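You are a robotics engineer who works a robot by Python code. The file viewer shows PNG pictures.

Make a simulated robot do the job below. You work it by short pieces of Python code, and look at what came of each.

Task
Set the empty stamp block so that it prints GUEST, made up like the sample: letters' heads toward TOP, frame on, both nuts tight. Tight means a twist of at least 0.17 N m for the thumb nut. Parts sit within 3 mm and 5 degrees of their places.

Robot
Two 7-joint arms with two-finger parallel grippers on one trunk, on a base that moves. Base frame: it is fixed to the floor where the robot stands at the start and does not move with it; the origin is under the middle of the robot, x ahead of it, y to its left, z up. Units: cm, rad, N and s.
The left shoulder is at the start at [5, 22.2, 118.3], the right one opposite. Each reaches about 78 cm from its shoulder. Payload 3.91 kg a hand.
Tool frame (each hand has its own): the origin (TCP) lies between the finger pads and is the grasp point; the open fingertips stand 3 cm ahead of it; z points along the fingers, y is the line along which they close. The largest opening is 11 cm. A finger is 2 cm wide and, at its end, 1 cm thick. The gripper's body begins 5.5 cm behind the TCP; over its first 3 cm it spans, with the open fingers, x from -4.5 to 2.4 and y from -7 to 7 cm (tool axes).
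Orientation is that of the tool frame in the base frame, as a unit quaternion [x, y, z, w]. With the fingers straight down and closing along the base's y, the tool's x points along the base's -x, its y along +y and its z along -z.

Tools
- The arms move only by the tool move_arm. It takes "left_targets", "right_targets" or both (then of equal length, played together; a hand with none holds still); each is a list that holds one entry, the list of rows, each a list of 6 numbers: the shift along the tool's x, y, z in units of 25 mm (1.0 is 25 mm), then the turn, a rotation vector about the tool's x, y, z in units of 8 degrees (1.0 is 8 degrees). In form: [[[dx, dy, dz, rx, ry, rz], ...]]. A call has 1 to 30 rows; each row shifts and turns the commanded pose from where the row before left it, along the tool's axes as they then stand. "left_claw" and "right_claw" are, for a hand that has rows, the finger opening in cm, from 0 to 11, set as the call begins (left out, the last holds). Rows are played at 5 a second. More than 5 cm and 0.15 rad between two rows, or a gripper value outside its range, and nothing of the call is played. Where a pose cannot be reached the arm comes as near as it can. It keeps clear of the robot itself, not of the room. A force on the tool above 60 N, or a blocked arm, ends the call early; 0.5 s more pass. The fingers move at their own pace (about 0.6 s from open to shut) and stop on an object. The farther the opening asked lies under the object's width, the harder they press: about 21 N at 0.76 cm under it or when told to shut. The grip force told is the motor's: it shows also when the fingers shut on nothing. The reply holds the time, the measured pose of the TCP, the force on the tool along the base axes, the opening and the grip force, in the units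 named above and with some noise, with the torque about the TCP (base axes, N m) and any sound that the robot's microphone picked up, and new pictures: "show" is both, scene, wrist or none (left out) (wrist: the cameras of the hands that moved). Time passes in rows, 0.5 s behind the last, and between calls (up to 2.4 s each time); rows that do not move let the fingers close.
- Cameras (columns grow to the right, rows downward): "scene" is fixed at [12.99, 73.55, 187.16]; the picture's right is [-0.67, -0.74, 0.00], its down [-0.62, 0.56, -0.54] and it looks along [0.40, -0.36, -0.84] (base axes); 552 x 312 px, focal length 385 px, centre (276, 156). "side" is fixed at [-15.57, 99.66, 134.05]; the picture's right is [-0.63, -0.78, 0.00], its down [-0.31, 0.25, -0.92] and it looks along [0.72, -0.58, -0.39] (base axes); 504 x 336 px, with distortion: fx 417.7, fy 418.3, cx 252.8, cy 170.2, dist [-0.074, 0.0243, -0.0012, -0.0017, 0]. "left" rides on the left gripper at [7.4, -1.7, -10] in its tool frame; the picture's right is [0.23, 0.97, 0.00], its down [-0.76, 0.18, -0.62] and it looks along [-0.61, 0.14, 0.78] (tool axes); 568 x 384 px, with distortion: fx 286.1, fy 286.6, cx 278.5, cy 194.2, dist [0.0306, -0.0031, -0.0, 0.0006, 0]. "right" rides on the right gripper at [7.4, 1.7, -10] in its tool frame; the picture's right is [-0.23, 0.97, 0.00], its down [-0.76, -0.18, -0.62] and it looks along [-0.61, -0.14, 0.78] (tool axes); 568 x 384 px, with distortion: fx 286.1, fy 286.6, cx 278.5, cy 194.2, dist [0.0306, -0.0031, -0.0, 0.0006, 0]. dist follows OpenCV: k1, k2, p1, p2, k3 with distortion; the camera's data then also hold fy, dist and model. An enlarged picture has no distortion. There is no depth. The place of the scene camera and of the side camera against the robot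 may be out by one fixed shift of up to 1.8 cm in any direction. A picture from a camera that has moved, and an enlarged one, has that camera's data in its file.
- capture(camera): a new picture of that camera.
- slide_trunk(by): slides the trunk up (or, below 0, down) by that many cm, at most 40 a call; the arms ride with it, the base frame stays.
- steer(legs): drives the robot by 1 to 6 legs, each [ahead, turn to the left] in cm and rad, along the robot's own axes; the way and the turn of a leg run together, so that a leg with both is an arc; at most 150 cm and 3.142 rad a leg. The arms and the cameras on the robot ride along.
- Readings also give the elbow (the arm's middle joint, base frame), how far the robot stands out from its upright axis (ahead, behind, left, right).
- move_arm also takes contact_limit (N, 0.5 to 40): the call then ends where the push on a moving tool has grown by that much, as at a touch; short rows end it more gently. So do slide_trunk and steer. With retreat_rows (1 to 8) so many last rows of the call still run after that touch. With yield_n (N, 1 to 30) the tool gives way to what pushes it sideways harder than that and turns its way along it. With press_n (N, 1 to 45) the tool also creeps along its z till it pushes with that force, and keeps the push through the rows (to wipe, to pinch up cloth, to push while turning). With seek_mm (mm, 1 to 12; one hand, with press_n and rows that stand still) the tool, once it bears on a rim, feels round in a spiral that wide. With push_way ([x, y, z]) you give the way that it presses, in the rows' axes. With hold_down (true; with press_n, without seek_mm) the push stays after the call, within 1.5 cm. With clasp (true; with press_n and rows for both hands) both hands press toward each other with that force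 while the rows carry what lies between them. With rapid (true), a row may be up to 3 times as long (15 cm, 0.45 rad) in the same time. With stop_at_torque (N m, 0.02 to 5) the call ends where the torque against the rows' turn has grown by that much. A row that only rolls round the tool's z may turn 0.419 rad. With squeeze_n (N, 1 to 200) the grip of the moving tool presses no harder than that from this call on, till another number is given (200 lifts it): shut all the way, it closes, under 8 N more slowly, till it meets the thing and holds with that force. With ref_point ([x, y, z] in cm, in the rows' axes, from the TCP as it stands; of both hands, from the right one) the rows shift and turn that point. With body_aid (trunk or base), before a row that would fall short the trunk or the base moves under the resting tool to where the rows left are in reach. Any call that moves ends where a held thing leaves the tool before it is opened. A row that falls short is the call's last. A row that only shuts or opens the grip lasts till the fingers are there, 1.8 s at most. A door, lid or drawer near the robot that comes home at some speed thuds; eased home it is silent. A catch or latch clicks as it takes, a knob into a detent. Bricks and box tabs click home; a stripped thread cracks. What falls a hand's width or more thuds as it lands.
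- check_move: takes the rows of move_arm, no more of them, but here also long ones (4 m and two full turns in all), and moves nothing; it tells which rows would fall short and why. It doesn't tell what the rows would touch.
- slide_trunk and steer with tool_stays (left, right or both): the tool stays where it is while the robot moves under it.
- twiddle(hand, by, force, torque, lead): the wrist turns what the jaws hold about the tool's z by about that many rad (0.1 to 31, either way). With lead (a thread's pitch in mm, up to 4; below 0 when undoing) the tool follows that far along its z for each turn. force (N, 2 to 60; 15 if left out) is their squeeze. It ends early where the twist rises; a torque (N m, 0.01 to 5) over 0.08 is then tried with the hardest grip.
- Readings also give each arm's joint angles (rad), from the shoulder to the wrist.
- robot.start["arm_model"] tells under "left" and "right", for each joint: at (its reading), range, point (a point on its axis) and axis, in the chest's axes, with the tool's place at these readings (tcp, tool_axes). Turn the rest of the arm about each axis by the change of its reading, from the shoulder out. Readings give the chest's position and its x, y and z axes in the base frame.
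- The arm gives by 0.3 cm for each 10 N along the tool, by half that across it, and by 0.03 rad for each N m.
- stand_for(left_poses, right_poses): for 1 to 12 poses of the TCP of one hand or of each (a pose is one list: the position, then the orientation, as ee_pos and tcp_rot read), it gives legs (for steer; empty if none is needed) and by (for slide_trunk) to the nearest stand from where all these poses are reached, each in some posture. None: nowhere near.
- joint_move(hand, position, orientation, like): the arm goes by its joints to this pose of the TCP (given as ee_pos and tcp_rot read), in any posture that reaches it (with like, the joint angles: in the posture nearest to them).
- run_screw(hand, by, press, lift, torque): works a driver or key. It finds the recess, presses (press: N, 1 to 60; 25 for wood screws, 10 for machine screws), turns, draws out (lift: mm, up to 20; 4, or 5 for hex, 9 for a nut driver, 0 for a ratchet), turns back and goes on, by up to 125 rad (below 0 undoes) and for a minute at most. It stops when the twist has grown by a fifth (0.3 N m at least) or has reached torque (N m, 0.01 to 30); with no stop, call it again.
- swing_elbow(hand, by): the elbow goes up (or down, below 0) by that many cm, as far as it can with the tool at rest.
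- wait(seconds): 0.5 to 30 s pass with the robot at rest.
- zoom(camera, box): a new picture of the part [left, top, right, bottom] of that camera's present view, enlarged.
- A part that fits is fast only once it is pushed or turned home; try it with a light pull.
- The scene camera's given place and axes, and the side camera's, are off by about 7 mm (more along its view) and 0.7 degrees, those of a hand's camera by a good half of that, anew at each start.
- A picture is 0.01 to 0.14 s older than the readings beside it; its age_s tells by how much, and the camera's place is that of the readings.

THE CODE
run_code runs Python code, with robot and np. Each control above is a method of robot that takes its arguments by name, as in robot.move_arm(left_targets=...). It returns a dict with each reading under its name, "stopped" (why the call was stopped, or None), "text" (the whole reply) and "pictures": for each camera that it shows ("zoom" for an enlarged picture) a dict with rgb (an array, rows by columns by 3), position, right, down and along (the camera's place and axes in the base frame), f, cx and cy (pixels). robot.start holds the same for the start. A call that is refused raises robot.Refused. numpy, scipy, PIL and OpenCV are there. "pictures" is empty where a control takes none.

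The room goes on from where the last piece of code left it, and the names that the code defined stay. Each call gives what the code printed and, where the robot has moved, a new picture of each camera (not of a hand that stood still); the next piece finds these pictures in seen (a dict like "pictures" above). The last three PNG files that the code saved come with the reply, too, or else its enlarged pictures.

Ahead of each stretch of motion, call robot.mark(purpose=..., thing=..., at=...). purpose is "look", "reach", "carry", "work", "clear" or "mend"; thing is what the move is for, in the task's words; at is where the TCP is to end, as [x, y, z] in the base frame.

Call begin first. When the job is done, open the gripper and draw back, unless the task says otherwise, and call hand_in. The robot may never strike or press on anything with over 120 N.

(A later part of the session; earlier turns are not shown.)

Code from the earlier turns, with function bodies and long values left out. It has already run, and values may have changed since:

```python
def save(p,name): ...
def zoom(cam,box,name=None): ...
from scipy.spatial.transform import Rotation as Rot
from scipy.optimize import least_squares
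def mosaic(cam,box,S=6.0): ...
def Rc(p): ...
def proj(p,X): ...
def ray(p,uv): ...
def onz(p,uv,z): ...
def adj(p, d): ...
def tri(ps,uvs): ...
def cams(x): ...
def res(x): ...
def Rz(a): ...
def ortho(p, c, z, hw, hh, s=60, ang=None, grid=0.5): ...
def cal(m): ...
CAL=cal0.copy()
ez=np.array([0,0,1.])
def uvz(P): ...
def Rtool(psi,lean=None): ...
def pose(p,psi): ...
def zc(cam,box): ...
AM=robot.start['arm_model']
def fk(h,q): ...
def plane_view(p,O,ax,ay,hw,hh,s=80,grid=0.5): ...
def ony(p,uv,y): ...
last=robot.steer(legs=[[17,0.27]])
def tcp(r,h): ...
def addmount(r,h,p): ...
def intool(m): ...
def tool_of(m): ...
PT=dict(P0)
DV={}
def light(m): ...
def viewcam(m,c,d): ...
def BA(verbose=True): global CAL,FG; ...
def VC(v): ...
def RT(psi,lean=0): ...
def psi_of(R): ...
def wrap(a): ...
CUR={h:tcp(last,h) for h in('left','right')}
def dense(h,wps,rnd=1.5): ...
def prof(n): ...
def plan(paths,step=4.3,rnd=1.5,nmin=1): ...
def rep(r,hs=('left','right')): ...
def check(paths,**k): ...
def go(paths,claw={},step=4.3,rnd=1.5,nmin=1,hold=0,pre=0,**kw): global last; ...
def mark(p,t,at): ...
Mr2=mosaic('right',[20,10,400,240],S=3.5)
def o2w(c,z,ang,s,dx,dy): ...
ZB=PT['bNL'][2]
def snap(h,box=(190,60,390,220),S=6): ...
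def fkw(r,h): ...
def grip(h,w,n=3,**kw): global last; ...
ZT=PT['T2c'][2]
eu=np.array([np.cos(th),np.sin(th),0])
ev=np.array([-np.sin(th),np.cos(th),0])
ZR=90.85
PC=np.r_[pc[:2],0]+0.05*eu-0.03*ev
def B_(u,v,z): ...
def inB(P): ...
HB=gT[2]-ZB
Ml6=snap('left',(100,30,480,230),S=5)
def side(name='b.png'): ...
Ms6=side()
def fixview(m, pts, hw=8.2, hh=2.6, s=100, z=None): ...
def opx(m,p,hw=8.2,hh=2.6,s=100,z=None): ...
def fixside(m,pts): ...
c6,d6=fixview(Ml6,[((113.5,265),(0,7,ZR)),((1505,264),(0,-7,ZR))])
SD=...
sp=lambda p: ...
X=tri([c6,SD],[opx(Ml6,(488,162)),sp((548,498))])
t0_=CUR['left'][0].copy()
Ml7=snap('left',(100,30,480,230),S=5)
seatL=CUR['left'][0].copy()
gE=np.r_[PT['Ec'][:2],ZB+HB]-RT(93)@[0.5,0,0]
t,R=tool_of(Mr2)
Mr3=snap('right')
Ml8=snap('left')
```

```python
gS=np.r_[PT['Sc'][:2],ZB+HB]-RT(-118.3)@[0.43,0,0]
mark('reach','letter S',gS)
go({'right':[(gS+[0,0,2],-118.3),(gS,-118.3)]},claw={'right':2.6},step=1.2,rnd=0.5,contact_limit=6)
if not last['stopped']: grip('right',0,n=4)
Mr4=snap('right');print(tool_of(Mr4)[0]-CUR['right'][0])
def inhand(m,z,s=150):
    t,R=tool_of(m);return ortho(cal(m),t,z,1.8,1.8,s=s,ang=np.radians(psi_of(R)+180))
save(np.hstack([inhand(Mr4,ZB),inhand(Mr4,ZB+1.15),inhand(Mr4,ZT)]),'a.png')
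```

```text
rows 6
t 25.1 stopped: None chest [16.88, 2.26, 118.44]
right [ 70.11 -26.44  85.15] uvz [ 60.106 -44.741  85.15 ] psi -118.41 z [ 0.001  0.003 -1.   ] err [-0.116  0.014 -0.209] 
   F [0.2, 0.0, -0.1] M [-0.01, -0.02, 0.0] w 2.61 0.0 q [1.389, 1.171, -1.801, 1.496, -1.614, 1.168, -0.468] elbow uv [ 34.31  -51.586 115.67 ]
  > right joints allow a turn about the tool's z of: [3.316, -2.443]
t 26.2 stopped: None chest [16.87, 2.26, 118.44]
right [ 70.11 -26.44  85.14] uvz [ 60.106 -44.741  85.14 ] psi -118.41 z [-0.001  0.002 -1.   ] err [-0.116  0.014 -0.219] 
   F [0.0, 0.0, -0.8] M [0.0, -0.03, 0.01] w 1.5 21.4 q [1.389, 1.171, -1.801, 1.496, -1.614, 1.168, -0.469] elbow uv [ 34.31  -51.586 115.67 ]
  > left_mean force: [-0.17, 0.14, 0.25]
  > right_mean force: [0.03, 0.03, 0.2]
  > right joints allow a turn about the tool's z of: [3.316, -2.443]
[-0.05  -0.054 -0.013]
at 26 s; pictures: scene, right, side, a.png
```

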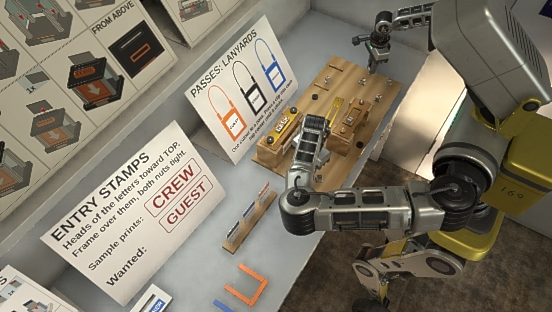

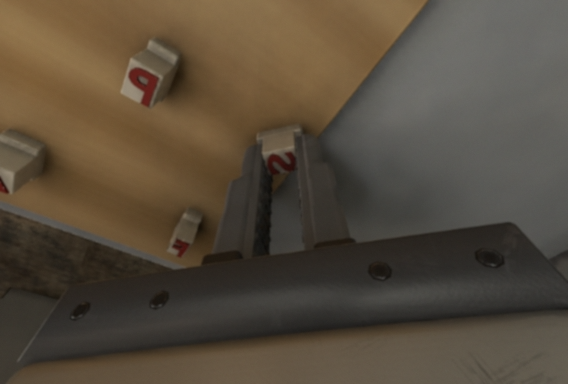

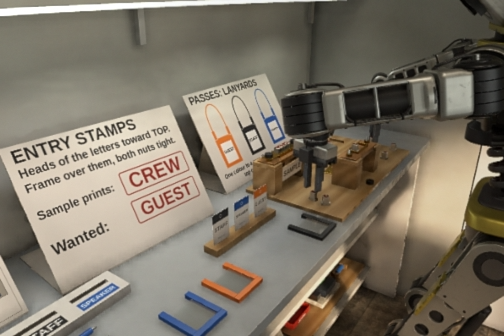

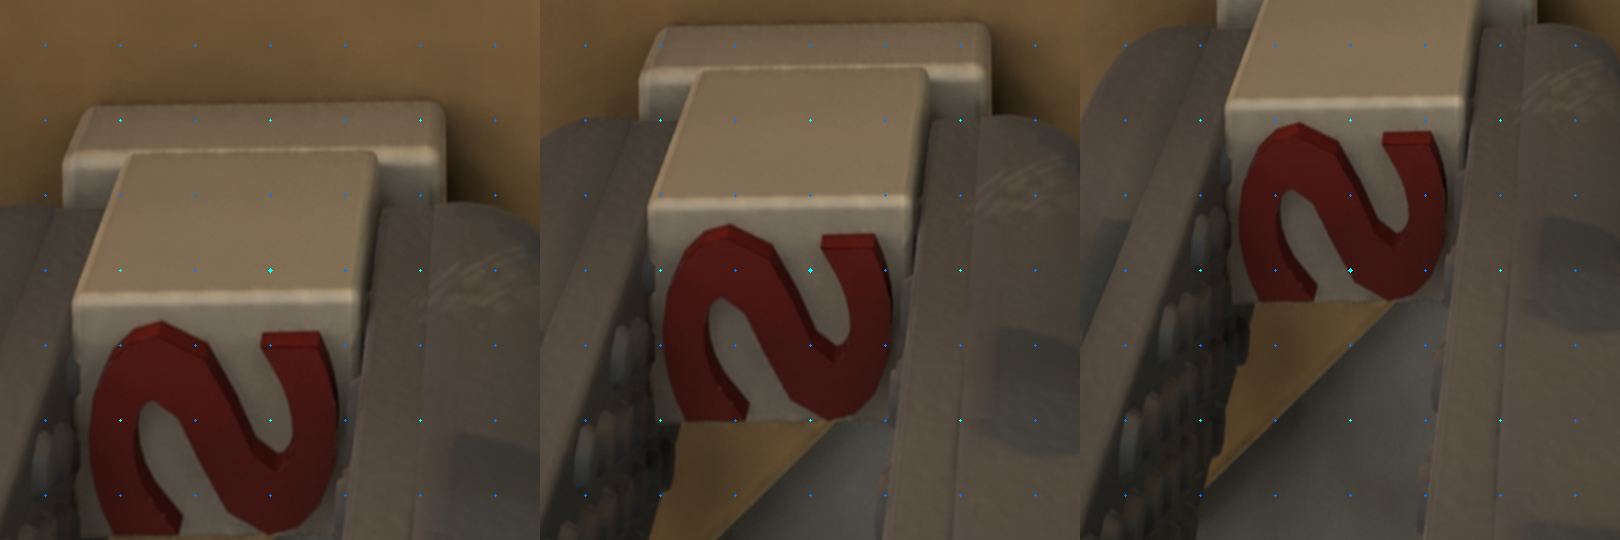

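```python
mark('reach','letter E',gE)
gE=gE-RT(93)@[0.02,0,0]
go({'left':[(gE,93)]},step=1.0,contact_limit=6)
assert not last['stopped']
grip('left',0,n=4)
Ml9=snap('left');print(tool_of(Ml9)[0]-CUR['left'][0])
save(np.hstack([inhand(Ml9,ZB),inhand(Ml9,ZB+1.15),inhand(Ml9,ZT)]),'c.png')
vS=3.60-1.41-0.3-1.14
tgt=B_(0,vS,ZR+0.4+HB)
p={'right':[(gS+[0,0,5],-118.3),(B_(2.5,-17,97.8),-93),(B_(0,vS-0.6,98),-74),(tgt,-74)]}
check(p);print(inB(gS))
mark('carry','letter S',B_(0,vS+0.37,ZR-0.8+HB))
go(p,hold=2,rnd=1.0)
def look(h,name='a.png'):
    m=snap(h,(170,0,390,260),S=6);print('cam-cmd',uvz(tool_of(m)[0]-CUR[h][0]),psi_of(tool_of(m)[1]),'cam at',inB(cal(m)['position']))
    save(ortho(cal(m),PC,ZR,8.2,2.6,s=100),name);return m
Mr5=look('right');Ms9=side()
```

```text
rows 4
t 27.7 stopped: None chest [16.87, 2.26, 118.44]
left [53.44 23.95 85.39] uvz [57.971  8.292 85.39 ] psi 93.08 z [ 0.    -0.003 -1.   ] err [ 0.11  -0.024  0.031] 
   F [-1.6, -1.5, -0.2] M [0.0, -0.02, 0.01] w 2.53 0.1 q [1.337, 0.583, -1.745, 1.772, -1.829, 1.314, -0.548] elbow uv [ 47.521  34.248 112.12 ]
  > left joints allow a turn about the tool's z of: [2.443, -3.665]
t 28.9 stopped: None chest [16.87, 2.26, 118.44]
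left [53.43 23.94 85.39] uvz [57.959  8.285 85.39 ] psi 93.08 z [ 0.    -0.003 -1.   ] err [ 0.1   -0.034  0.031] 
   F [0.0, 0.4, -0.8] M [0.02, -0.01, -0.01] w 1.51 20.9 q [1.337, 0.583, -1.745, 1.772, -1.829, 1.314, -0.548] elbow uv [ 47.521  34.248 112.12 ]
  > left_mean force: [-0.13, 0.09, 0.11]
  > right_mean force: [0.12, 0.05, -0.04]
  > left joints allow a turn about the tool's z of: [2.443, -3.665]
[-0.065  0.007 -0.139]
{'right': 12} every row is in reach
[  5.768 -31.087  85.359]
rows 14
t 31.8 stopped: None chest [16.95, 2.32, 118.31]
right [55.82  2.65 95.1 ] uvz [ 54.388 -12.839  95.1  ] psi -74.15 z [ 0.003  0.    -1.   ] err [-0.086  0.09  -0.198] 
   F [0.2, -0.2, -0.3] M [0.0, -0.01, -0.04] w 1.5 21.2 q [1.583, 0.607, -1.733, 1.997, -1.628, 1.426, -0.188] elbow uv [ 47.009 -40.423 118.34 ]
  > left_mean force: [-0.35, 0.41, 0.0]
  > right_mean force: [0.36, 0.26, -0.38]
  > right joints allow a turn about the tool's z of: [3.142, -2.793]
cam-cmd [-0.016  0.06  -0.202] -74.15726245023579 cam at [  1.584   8.476 105.28 ]
at 32 s; pictures: scene, right, left, side, c.png, a.png, b.png
```

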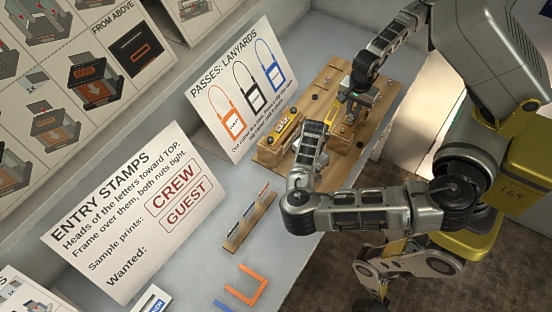

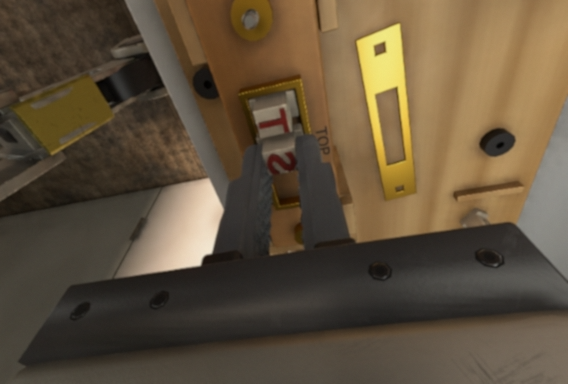

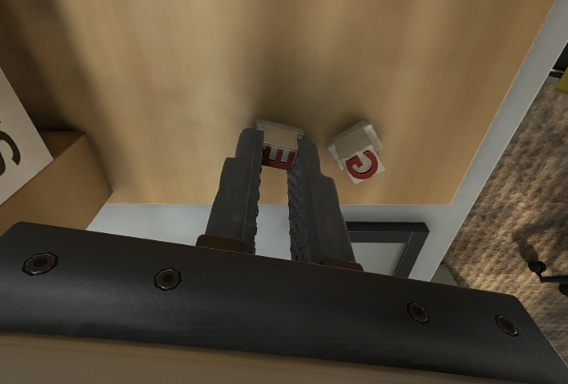

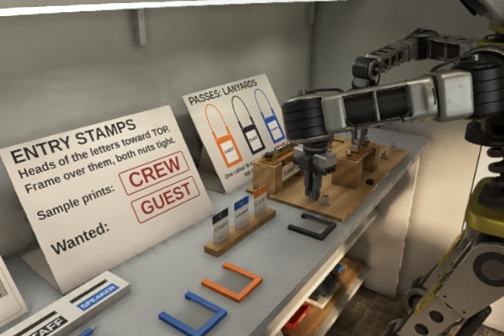

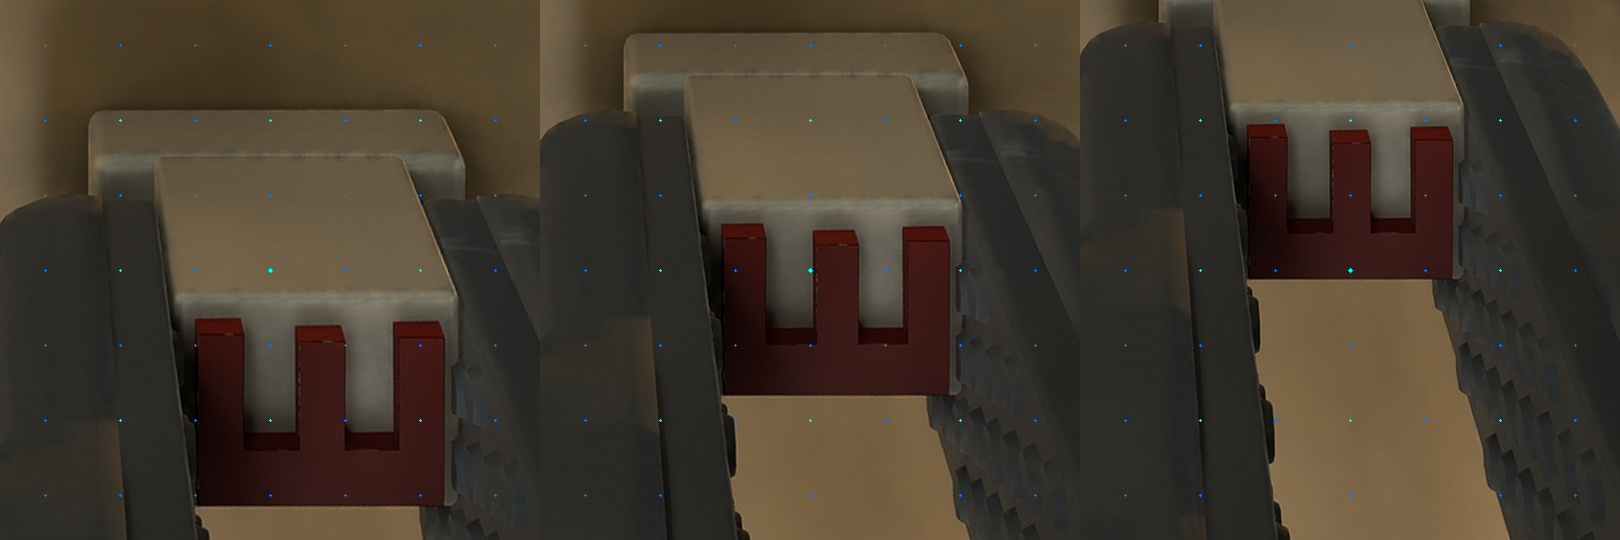

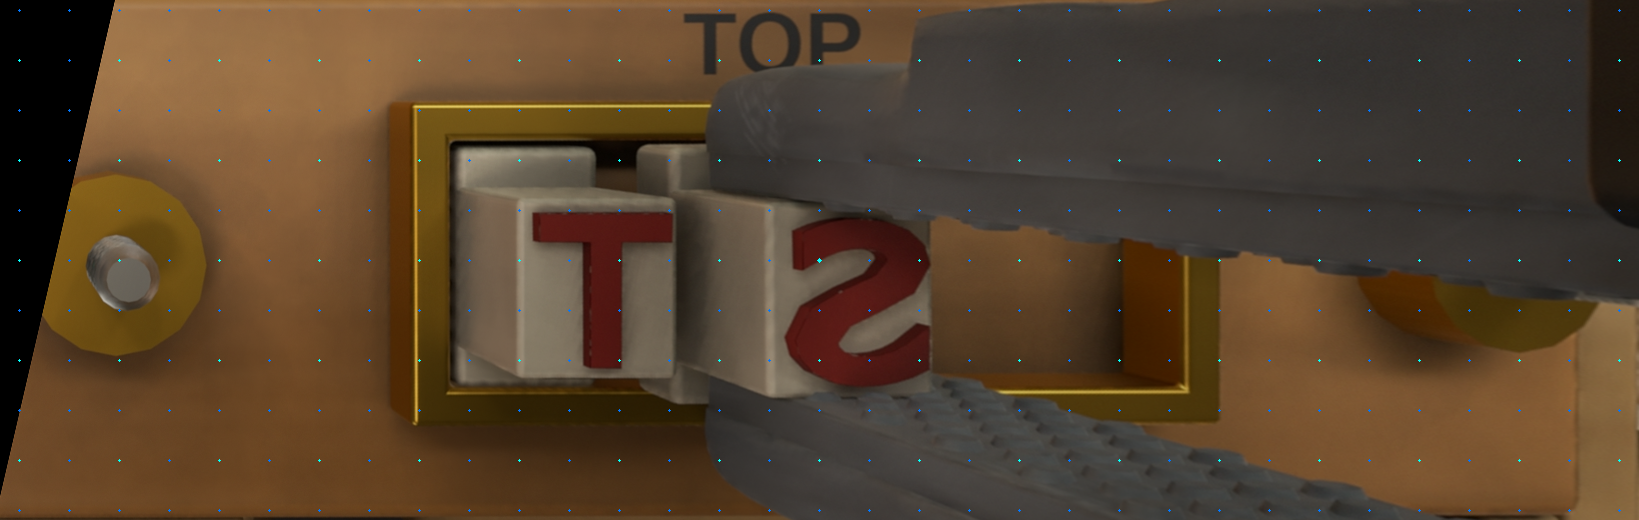

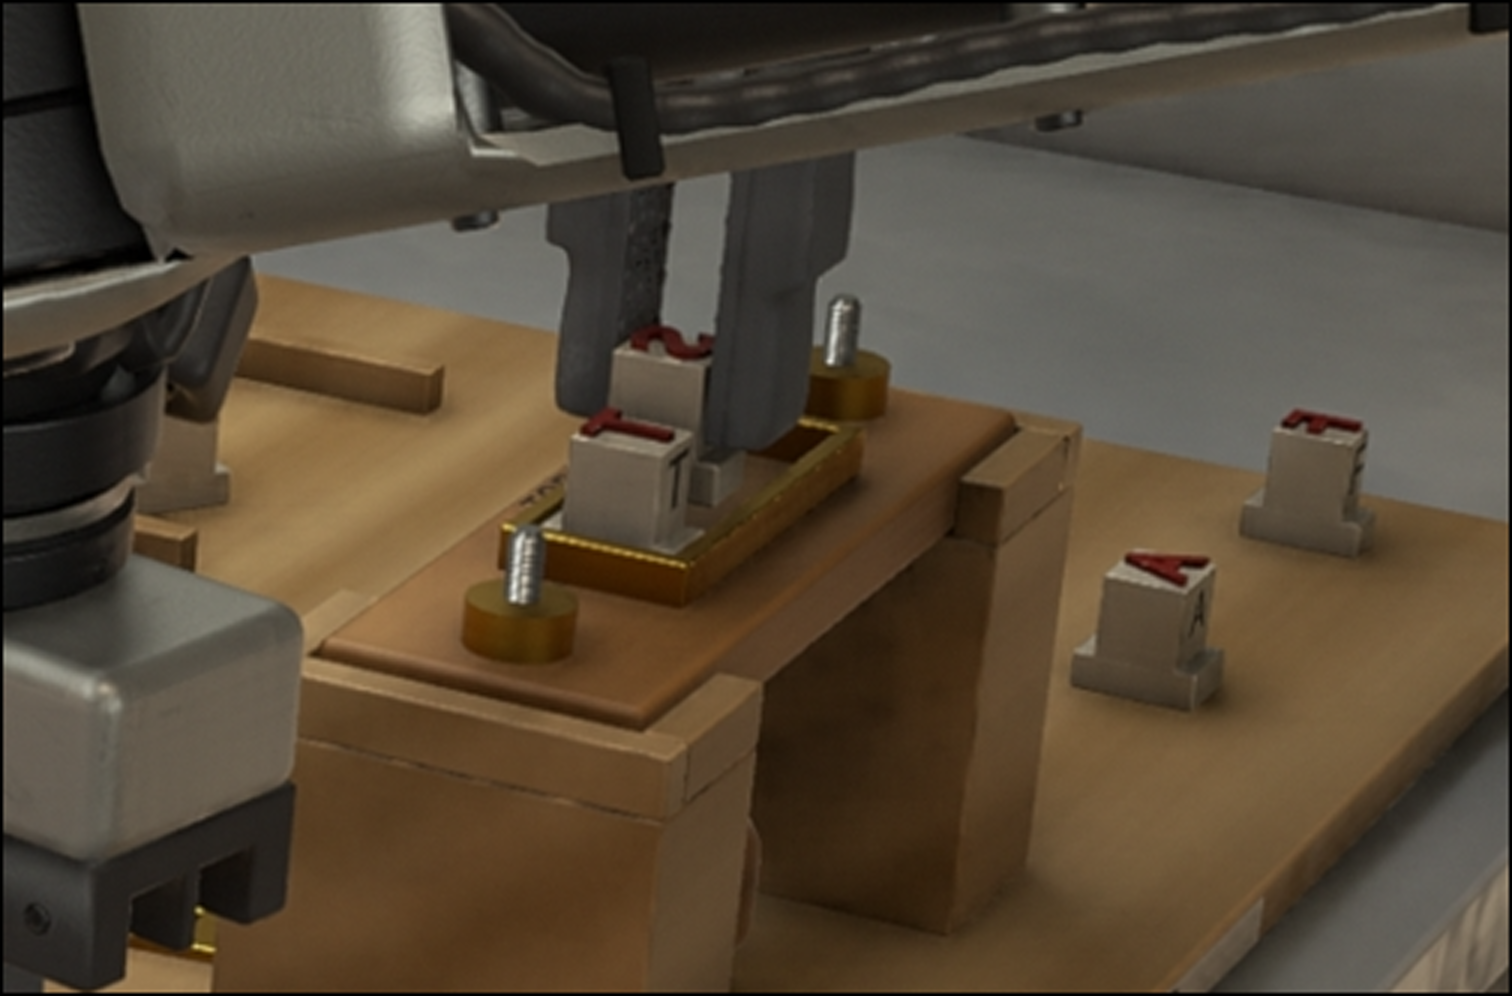

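```python
def seat(h,du,dv,dz,psi,dv0=0.0,lim=4):
    t=CUR[h][0].copy()
    return go({h:[(t+du*eu+dv0*ev-0.12*ez,psi),(t+du*eu+dv0*ev-(dz-0.25)*ez,psi),(t+du*eu+dv*ev-dz*ez,psi)]},step=0.3,rnd=0.08,hold=2,contact_limit=lim)
seat('right',-0.04,0.34,1.03,-74)
Mr6=look('right');Ms10=side()
```

```text
rows 9
t 33.8 stopped: None chest [16.95, 2.31, 118.31]
right [55.74  2.92 94.21] uvz [ 54.386 -12.557  94.21 ] psi -74.15 z [ 0.003  0.    -1.   ] err [-0.034  0.044 -0.058] 
   F [-0.4, 0.6, 0.2] M [0.06, -0.01, 0.01] w 1.5 21.5 q [1.566, 0.595, -1.744, 1.988, -1.648, 1.414, -0.182] elbow uv [ 47.188 -40.09  117.85 ]
  > left_mean force: [0.14, 0.24, 0.03]
  > right_mean force: [0.32, -0.5, -0.24]
  > right joints allow a turn about the tool's z of: [3.142, -2.793]
cam-cmd [0.072 0.077 0.064] -74.16360307165841 cam at [  1.632   8.826 104.52 ]
at 34 s; pictures: scene, right, side, a.png, b.png
```

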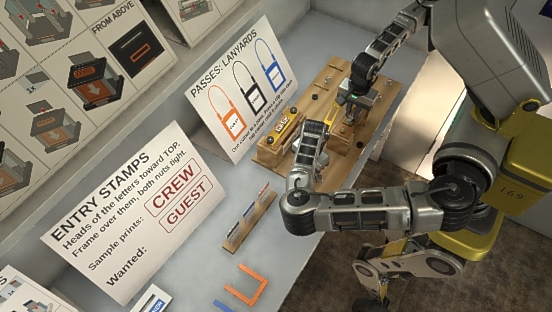

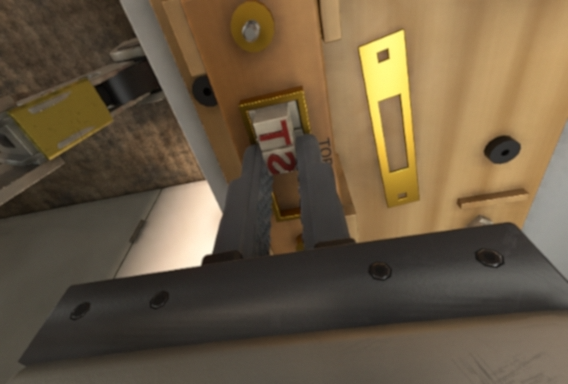

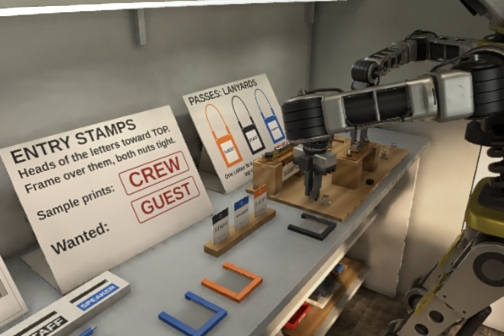

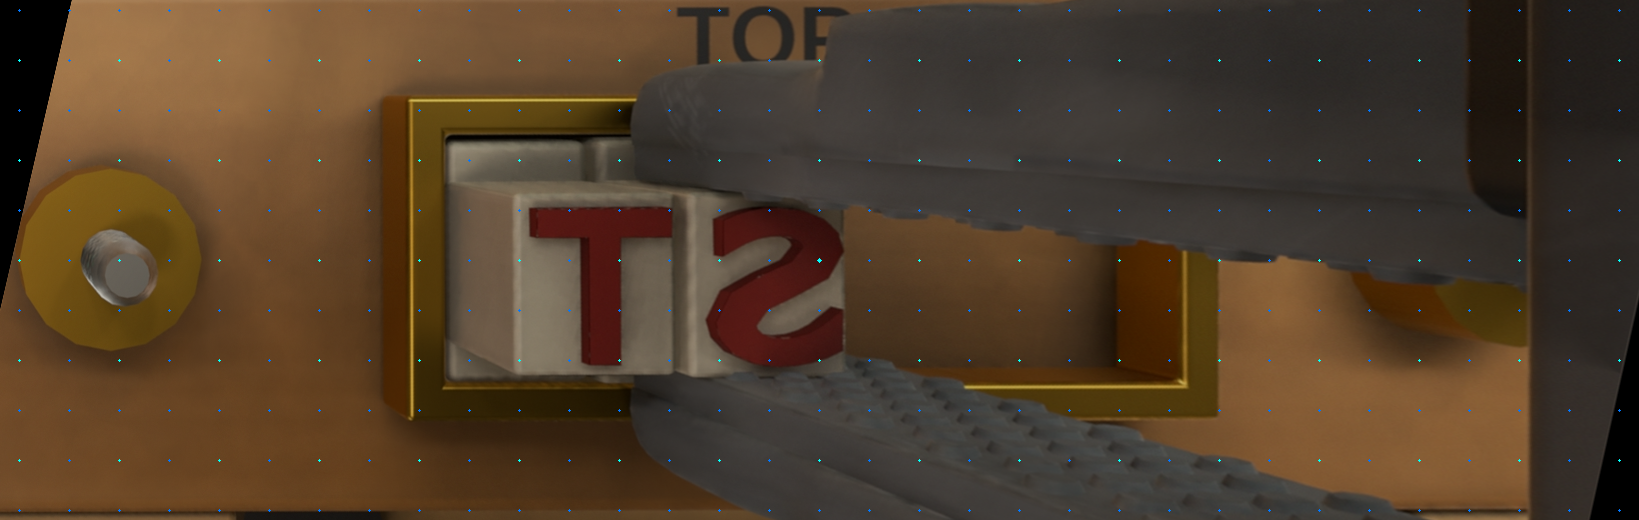

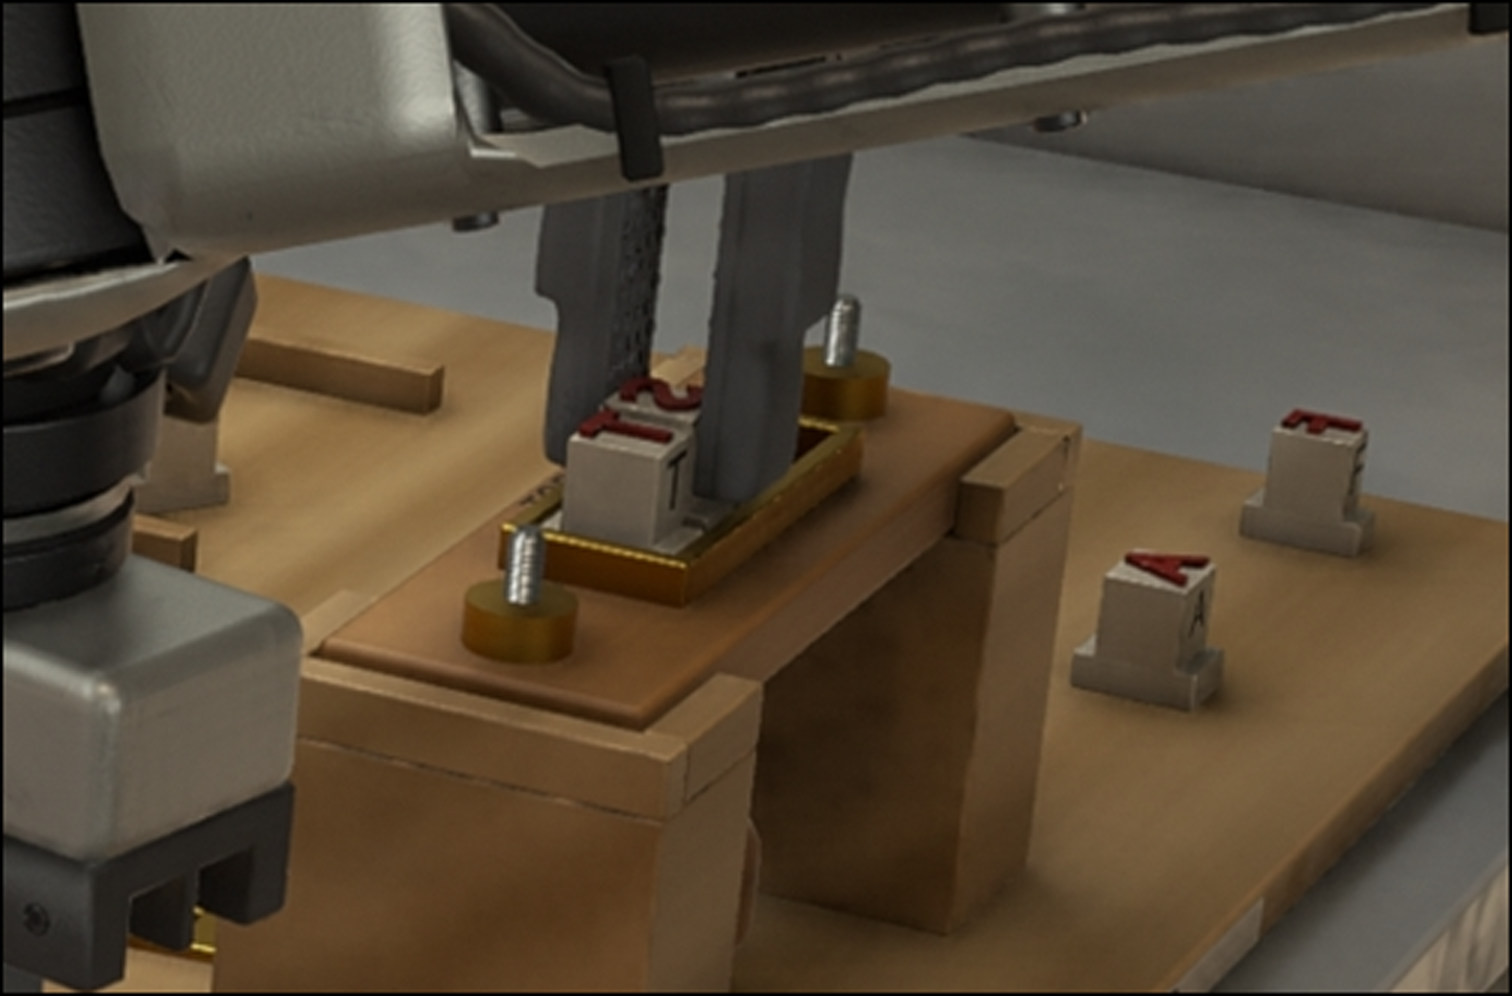

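```python
go({'right':[(CUR['right'][0]-0.18*ez,-74)]},step=0.3,hold=1,contact_limit=4)
seatR=CUR['right'][0].copy()
gU=np.r_[PT['Uc'][:2],ZB+HB]-RT(-196.3)@[0.35,0,0]
p={'right':[(seatR+[0,0,3.8],-74),(B_(13,-13,97.5),-160),(gU+[0,0,6],-196.3),(gU+[0,0,2.2],-196.3)]}
check(p,rnd=1.0)
mark('clear','letter S',seatR+[0,0,3.6])
grip('right',2.6,n=2)
mark('reach','letter U',gU)
go(p,rnd=1.0)
Mr7=snap('right');print(tool_of(Mr7)[0]-CUR['right'][0],psi_of(tool_of(Mr7)[1]))
save(ortho(cal(Mr7),PT['Uc'],ZT,2,2,s=100,ang=np.radians(-106.3)),'a.png');Ms8=side()
def scn(name='c.png',z=None):
    m=mosaic('scene',[310,90,402,150],S=6);save(ortho(cal(m),PC,ZR if z is None else z,8.2,2.6,s=100),name);return m
scn();
```

```text
rows 2
t 34.7 stopped: None chest [16.95, 2.31, 118.31]
right [55.77  3.07 94.06] uvz [ 54.456 -12.421  94.06 ] psi -74.15 z [ 0.  0. -1.] err [-0.004  0.194 -0.028] 
   F [0.3, -0.3, 0.5] M [0.03, 0.02, -0.01] w 1.5 20.8 q [1.562, 0.593, -1.745, 1.983, -1.651, 1.412, -0.183] elbow uv [ 47.22 -39.87 118.28]
  > right joints allow a turn about the tool's z of: [3.142, -2.793]
{'right': 19} every row is in reach
t 35.5 stopped: None chest [16.95, 2.32, 118.31]
right [55.78  3.07 94.06] uvz [ 54.465 -12.424  94.06 ] psi -74.15 z [ 0.  0. -1.] err [ 0.006  0.194 -0.028] 
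   F [0.6, 0.5, -0.7] M [-0.02, 0.01, 0.0] w 2.62 0.1 q [1.562, 0.593, -1.745, 1.983, -1.651, 1.412, -0.183] elbow uv [ 47.22 -39.87 118.28]
  > left_mean force: [-0.01, 0.23, -0.02]
  > right_mean force: [-0.1, -0.32, 0.1]
  > right joints allow a turn about the tool's z of: [3.142, -2.793]
rows 19
t 39.8 stopped: None chest [16.95, 2.31, 118.3]
right [ 77.51 -10.26  87.25] uvz [ 71.679 -31.227  87.25 ] psi 163.90 z [-0.002  0.    -1.   ] err [ 0.064  0.126 -0.309] 
   F [0.3, -0.4, 1.2] M [0.01, -0.01, 0.0] w 2.62 0.1 q [1.429, 0.653, -1.752, 1.112, -1.552, 1.283, 1.014] elbow uv [ 45.935 -41.665 114.39 ]
  > right joints allow a turn about the tool's z of: [1.92, -4.014]
[ 0.031  0.067 -0.186] 163.7601104448721
at 40 s; pictures: scene, right, side, a.png, b.png, c.png
```

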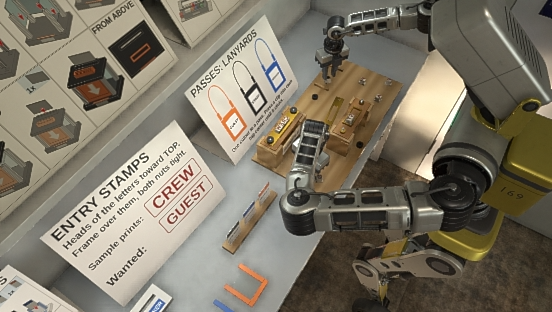

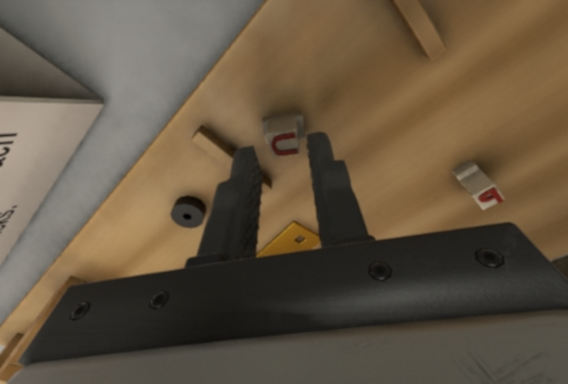

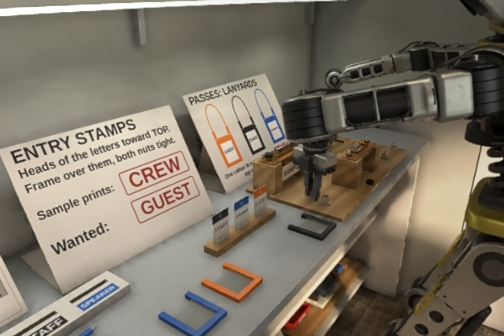

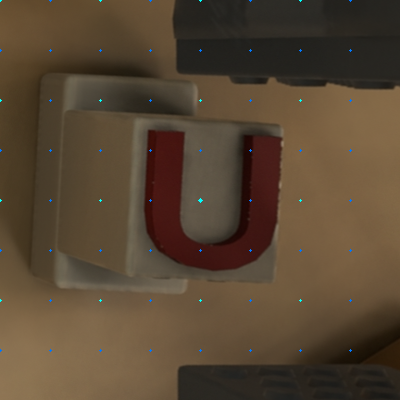

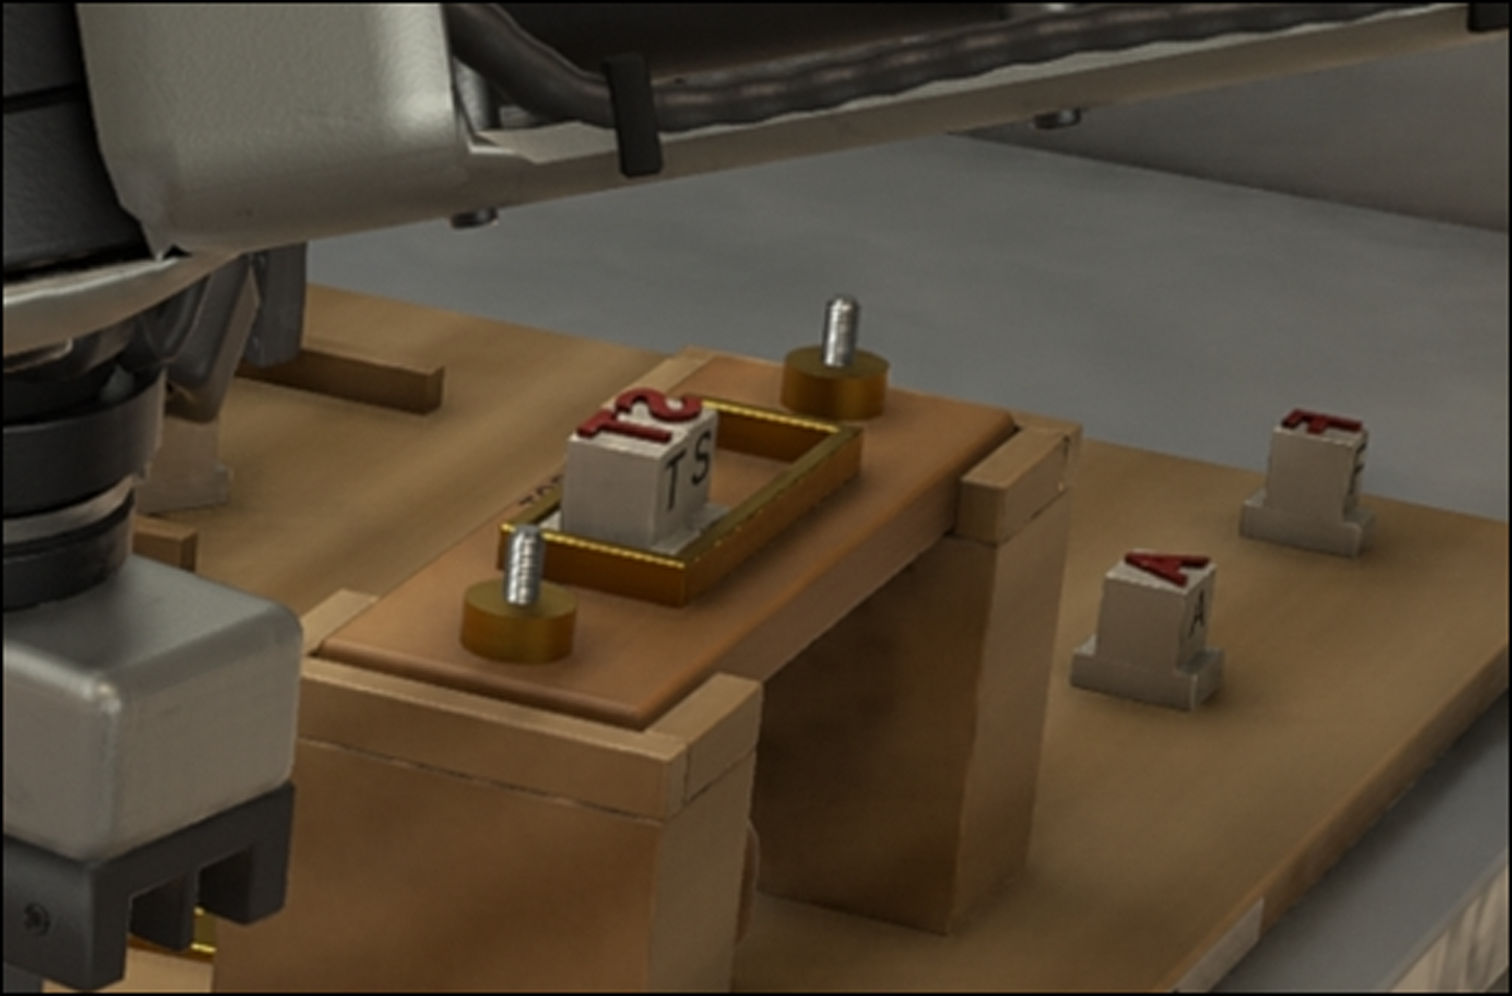

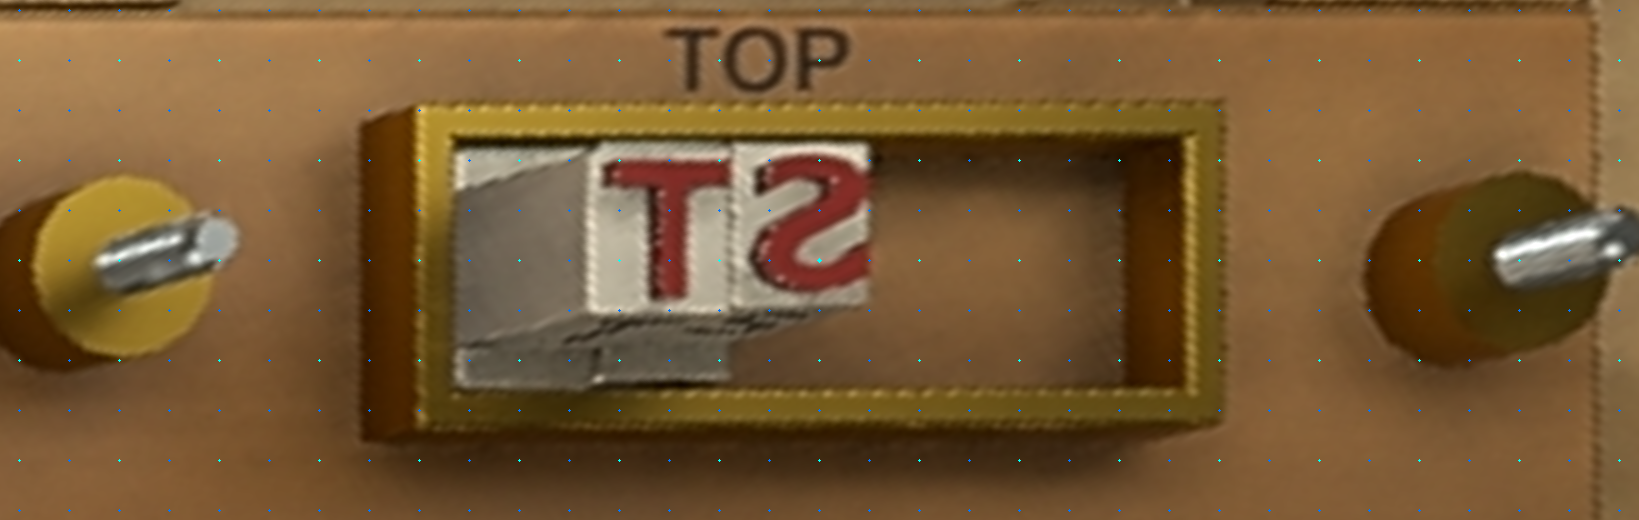

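```python
vE=0.88-0.3-1.1
tgt=B_(0,vE,ZR+0.4+HB)
p={'left':[(gE+[0,0,4],93),(B_(2,14,97.8),180),(B_(0,vE-0.2,98.0),286),(tgt,286)]}
check(p,rnd=1.0)
def ik(h,t,R,q0,r=None):
    r=r or last;A=np.array(r['chest axes']).T;tt=A.T@(t-r['chest position']);RR=A.T@R
    lo,hi=np.array(AM[h]['range']).T
    def f(q):
        a,b,_=fk(h,q);return np.r_[a-tt,30*Rot.from_matrix(b.T@RR).as_rotvec(),0.05*(q-q0)]
    s=least_squares(f,np.clip(q0,lo+0.11,hi-0.11),bounds=(lo+0.1,hi-0.1));return s.x,np.abs(s.fun[:6]).max(),A@fk(h,s.x)[2][3]+r['chest position']
q,e,el=ik('left',tgt,RT(286),np.array([1.492,0.007,-1.618,1.539,-1.651,1.522,2.9]));print(q,e,uvz(el))
```

```text
{'left': 28} every row is in reach
[ 1.073 -0.184 -1.152  1.376 -2.18   1.907  2.902] 0.8833727467789672 [ 47.9    12.203 105.199]
at 40 s; pictures: scene, side
```

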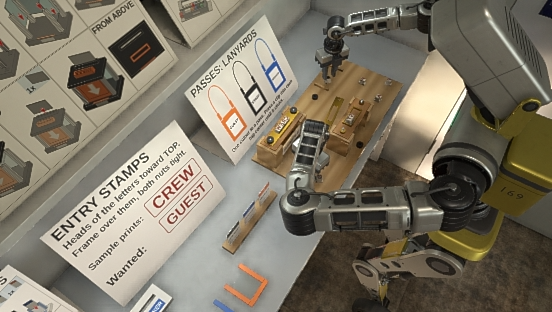

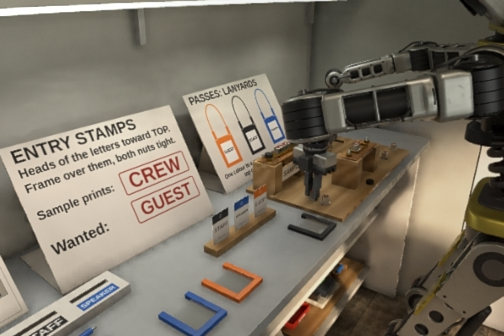

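```python
def sweep(h,t,R,q0,zs,chest=None):
    A=np.array(last['chest axes']).T;cp=np.array(last['chest position']) if chest is None else chest
    tt=A.T@(t-cp);RR=A.T@R
    for ze in zs:
        def f(q):
            a,b,P=fk(h,q);return np.r_[a-tt,30*Rot.from_matrix(b.T@RR).as_rotvec(),P[3][2]+cp[2]-ze]
        s=least_squares(f,q0);print(ze,s.x,np.abs(s.fun).max().round(2),uvz(A@fk(h,s.x)[2][3]+cp))
sweep('left',tgt,RT(286),np.array([1.492,0.007,-1.618,1.539,-1.651,1.522,3.0]),range(100,138,4))
sweep('left',B_(0,-3.2,94.5),RT(286),np.array([1.492,0.007,-1.618,1.539,-1.651,1.522,3.0]),range(100,138,4))
```

```text
100 [ 0.793 -0.352 -0.844  1.421 -2.68   2.151  2.681] 0.0 [ 42.523   7.84  100.   ]
104 [ 1.02  -0.202 -1.101  1.421 -2.253  1.98   2.923] 0.0 [ 47.107  11.73  104.   ]
108 [ 1.192 -0.135 -1.29   1.421 -2.005  1.82   3.028] 0.0 [ 49.474  13.509 108.   ]
112 [ 1.347 -0.104 -1.46   1.421 -1.812  1.667  3.083] 0.0 [ 50.83   14.327 112.   ]
116 [ 1.496 -0.1   -1.622  1.421 -1.638  1.516  3.106] 0.0 [ 51.445  14.44  116.   ]
120 [ 1.643 -0.119 -1.783  1.421 -1.465  1.364  3.103] 0.0 [ 51.386  13.913 120.   ]
124 [ 1.793 -0.165 -1.948  1.421 -1.273  1.207  3.07 ] 0.0 [ 50.602  12.695 124.   ]
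128 [ 1.955 -0.245 -2.128  1.421 -1.029  1.04   2.987] 0.0 [ 48.86   10.567 128.   ]
132 [ 2.157 -0.398 -2.359  1.421 -0.617  0.854  2.776] 0.0 [ 45.22    6.633 132.   ]
136 [ 2.404 -0.605 -2.582  1.48  -0.     0.729  2.381] 1.18 [ 39.291   1.715 134.823]
100 [ 0.707 -0.51  -0.732  1.3   -2.955  2.125  2.534] 0.0 [ 39.58    3.836 100.   ]
104 [ 1.001 -0.297 -1.087  1.3   -2.332  1.954  2.883] 0.0 [ 46.082   9.043 104.   ]
108 [ 1.183 -0.227 -1.297  1.3   -2.043  1.794  3.001] 0.0 [ 48.732  10.856 108.   ]
112 [ 1.344 -0.198 -1.479  1.3   -1.822  1.64   3.06 ] 0.0 [ 50.184  11.611 112.   ]
116 [ 1.496 -0.197 -1.652  1.3   -1.624  1.488  3.084] 0.0 [ 50.795  11.626 116.   ]
120 [ 1.648 -0.222 -1.823  1.3   -1.423  1.333  3.076] 0.0 [ 50.643  10.967 120.   ]
124 [ 1.804 -0.276 -2.003  1.3   -1.194  1.172  3.031] 0.0 [ 49.637   9.556 124.   ]
128 [ 1.98  -0.375 -2.209  1.3   -0.883  1.     2.916] 0.0 [ 47.377   7.039 128.   ]
132 [ 2.303 -0.69  -2.621  1.303 -0.     0.809  2.419] 0.05 [ 39.715  -0.186 131.949]
136 [ 2.387 -0.65  -2.569  1.418 -0.     0.744  2.419] 2.05 [ 38.969   0.66  133.949]
at 40 s; pictures: none, as the robot has not moved
```

```python
mark('carry','letter E',B_(0,vE+0.3,ZR-0.8+HB))
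p={'left':[(gE+[0,0,4],93),(B_(2,14,97.8),180),(B_(0,vE,97.3),286)]}
go(p,rnd=1.0,hold=1)
Ml10=look('left');Ms9=side()
```

```text
rows 29
t 45.8 stopped: None chest [16.95, 2.32, 118.26]
left [56.24  1.29 97.39] uvz [ 54.417 -14.262  97.39 ] psi -74.47 z [-0.004 -0.002 -1.   ] err [-0.016 -0.049  0.09 ] 
   F [-0.1, 0.2, -0.5] M [0.02, 0.02, -0.02] w 1.51 21.1 q [1.173, -0.162, -1.201, 1.426, -2.047, 1.909, 3.004] elbow uv [ 48.932  12.902 107.68 ]
  > left joints allow a turn about the tool's z of: [6.109, 0.0]
cam-cmd [-0.146  0.024 -0.013] -74.49363837407056 cam at [ -1.639   6.667 106.87 ]
at 46 s; pictures: scene, left, side, a.png, b.png
```

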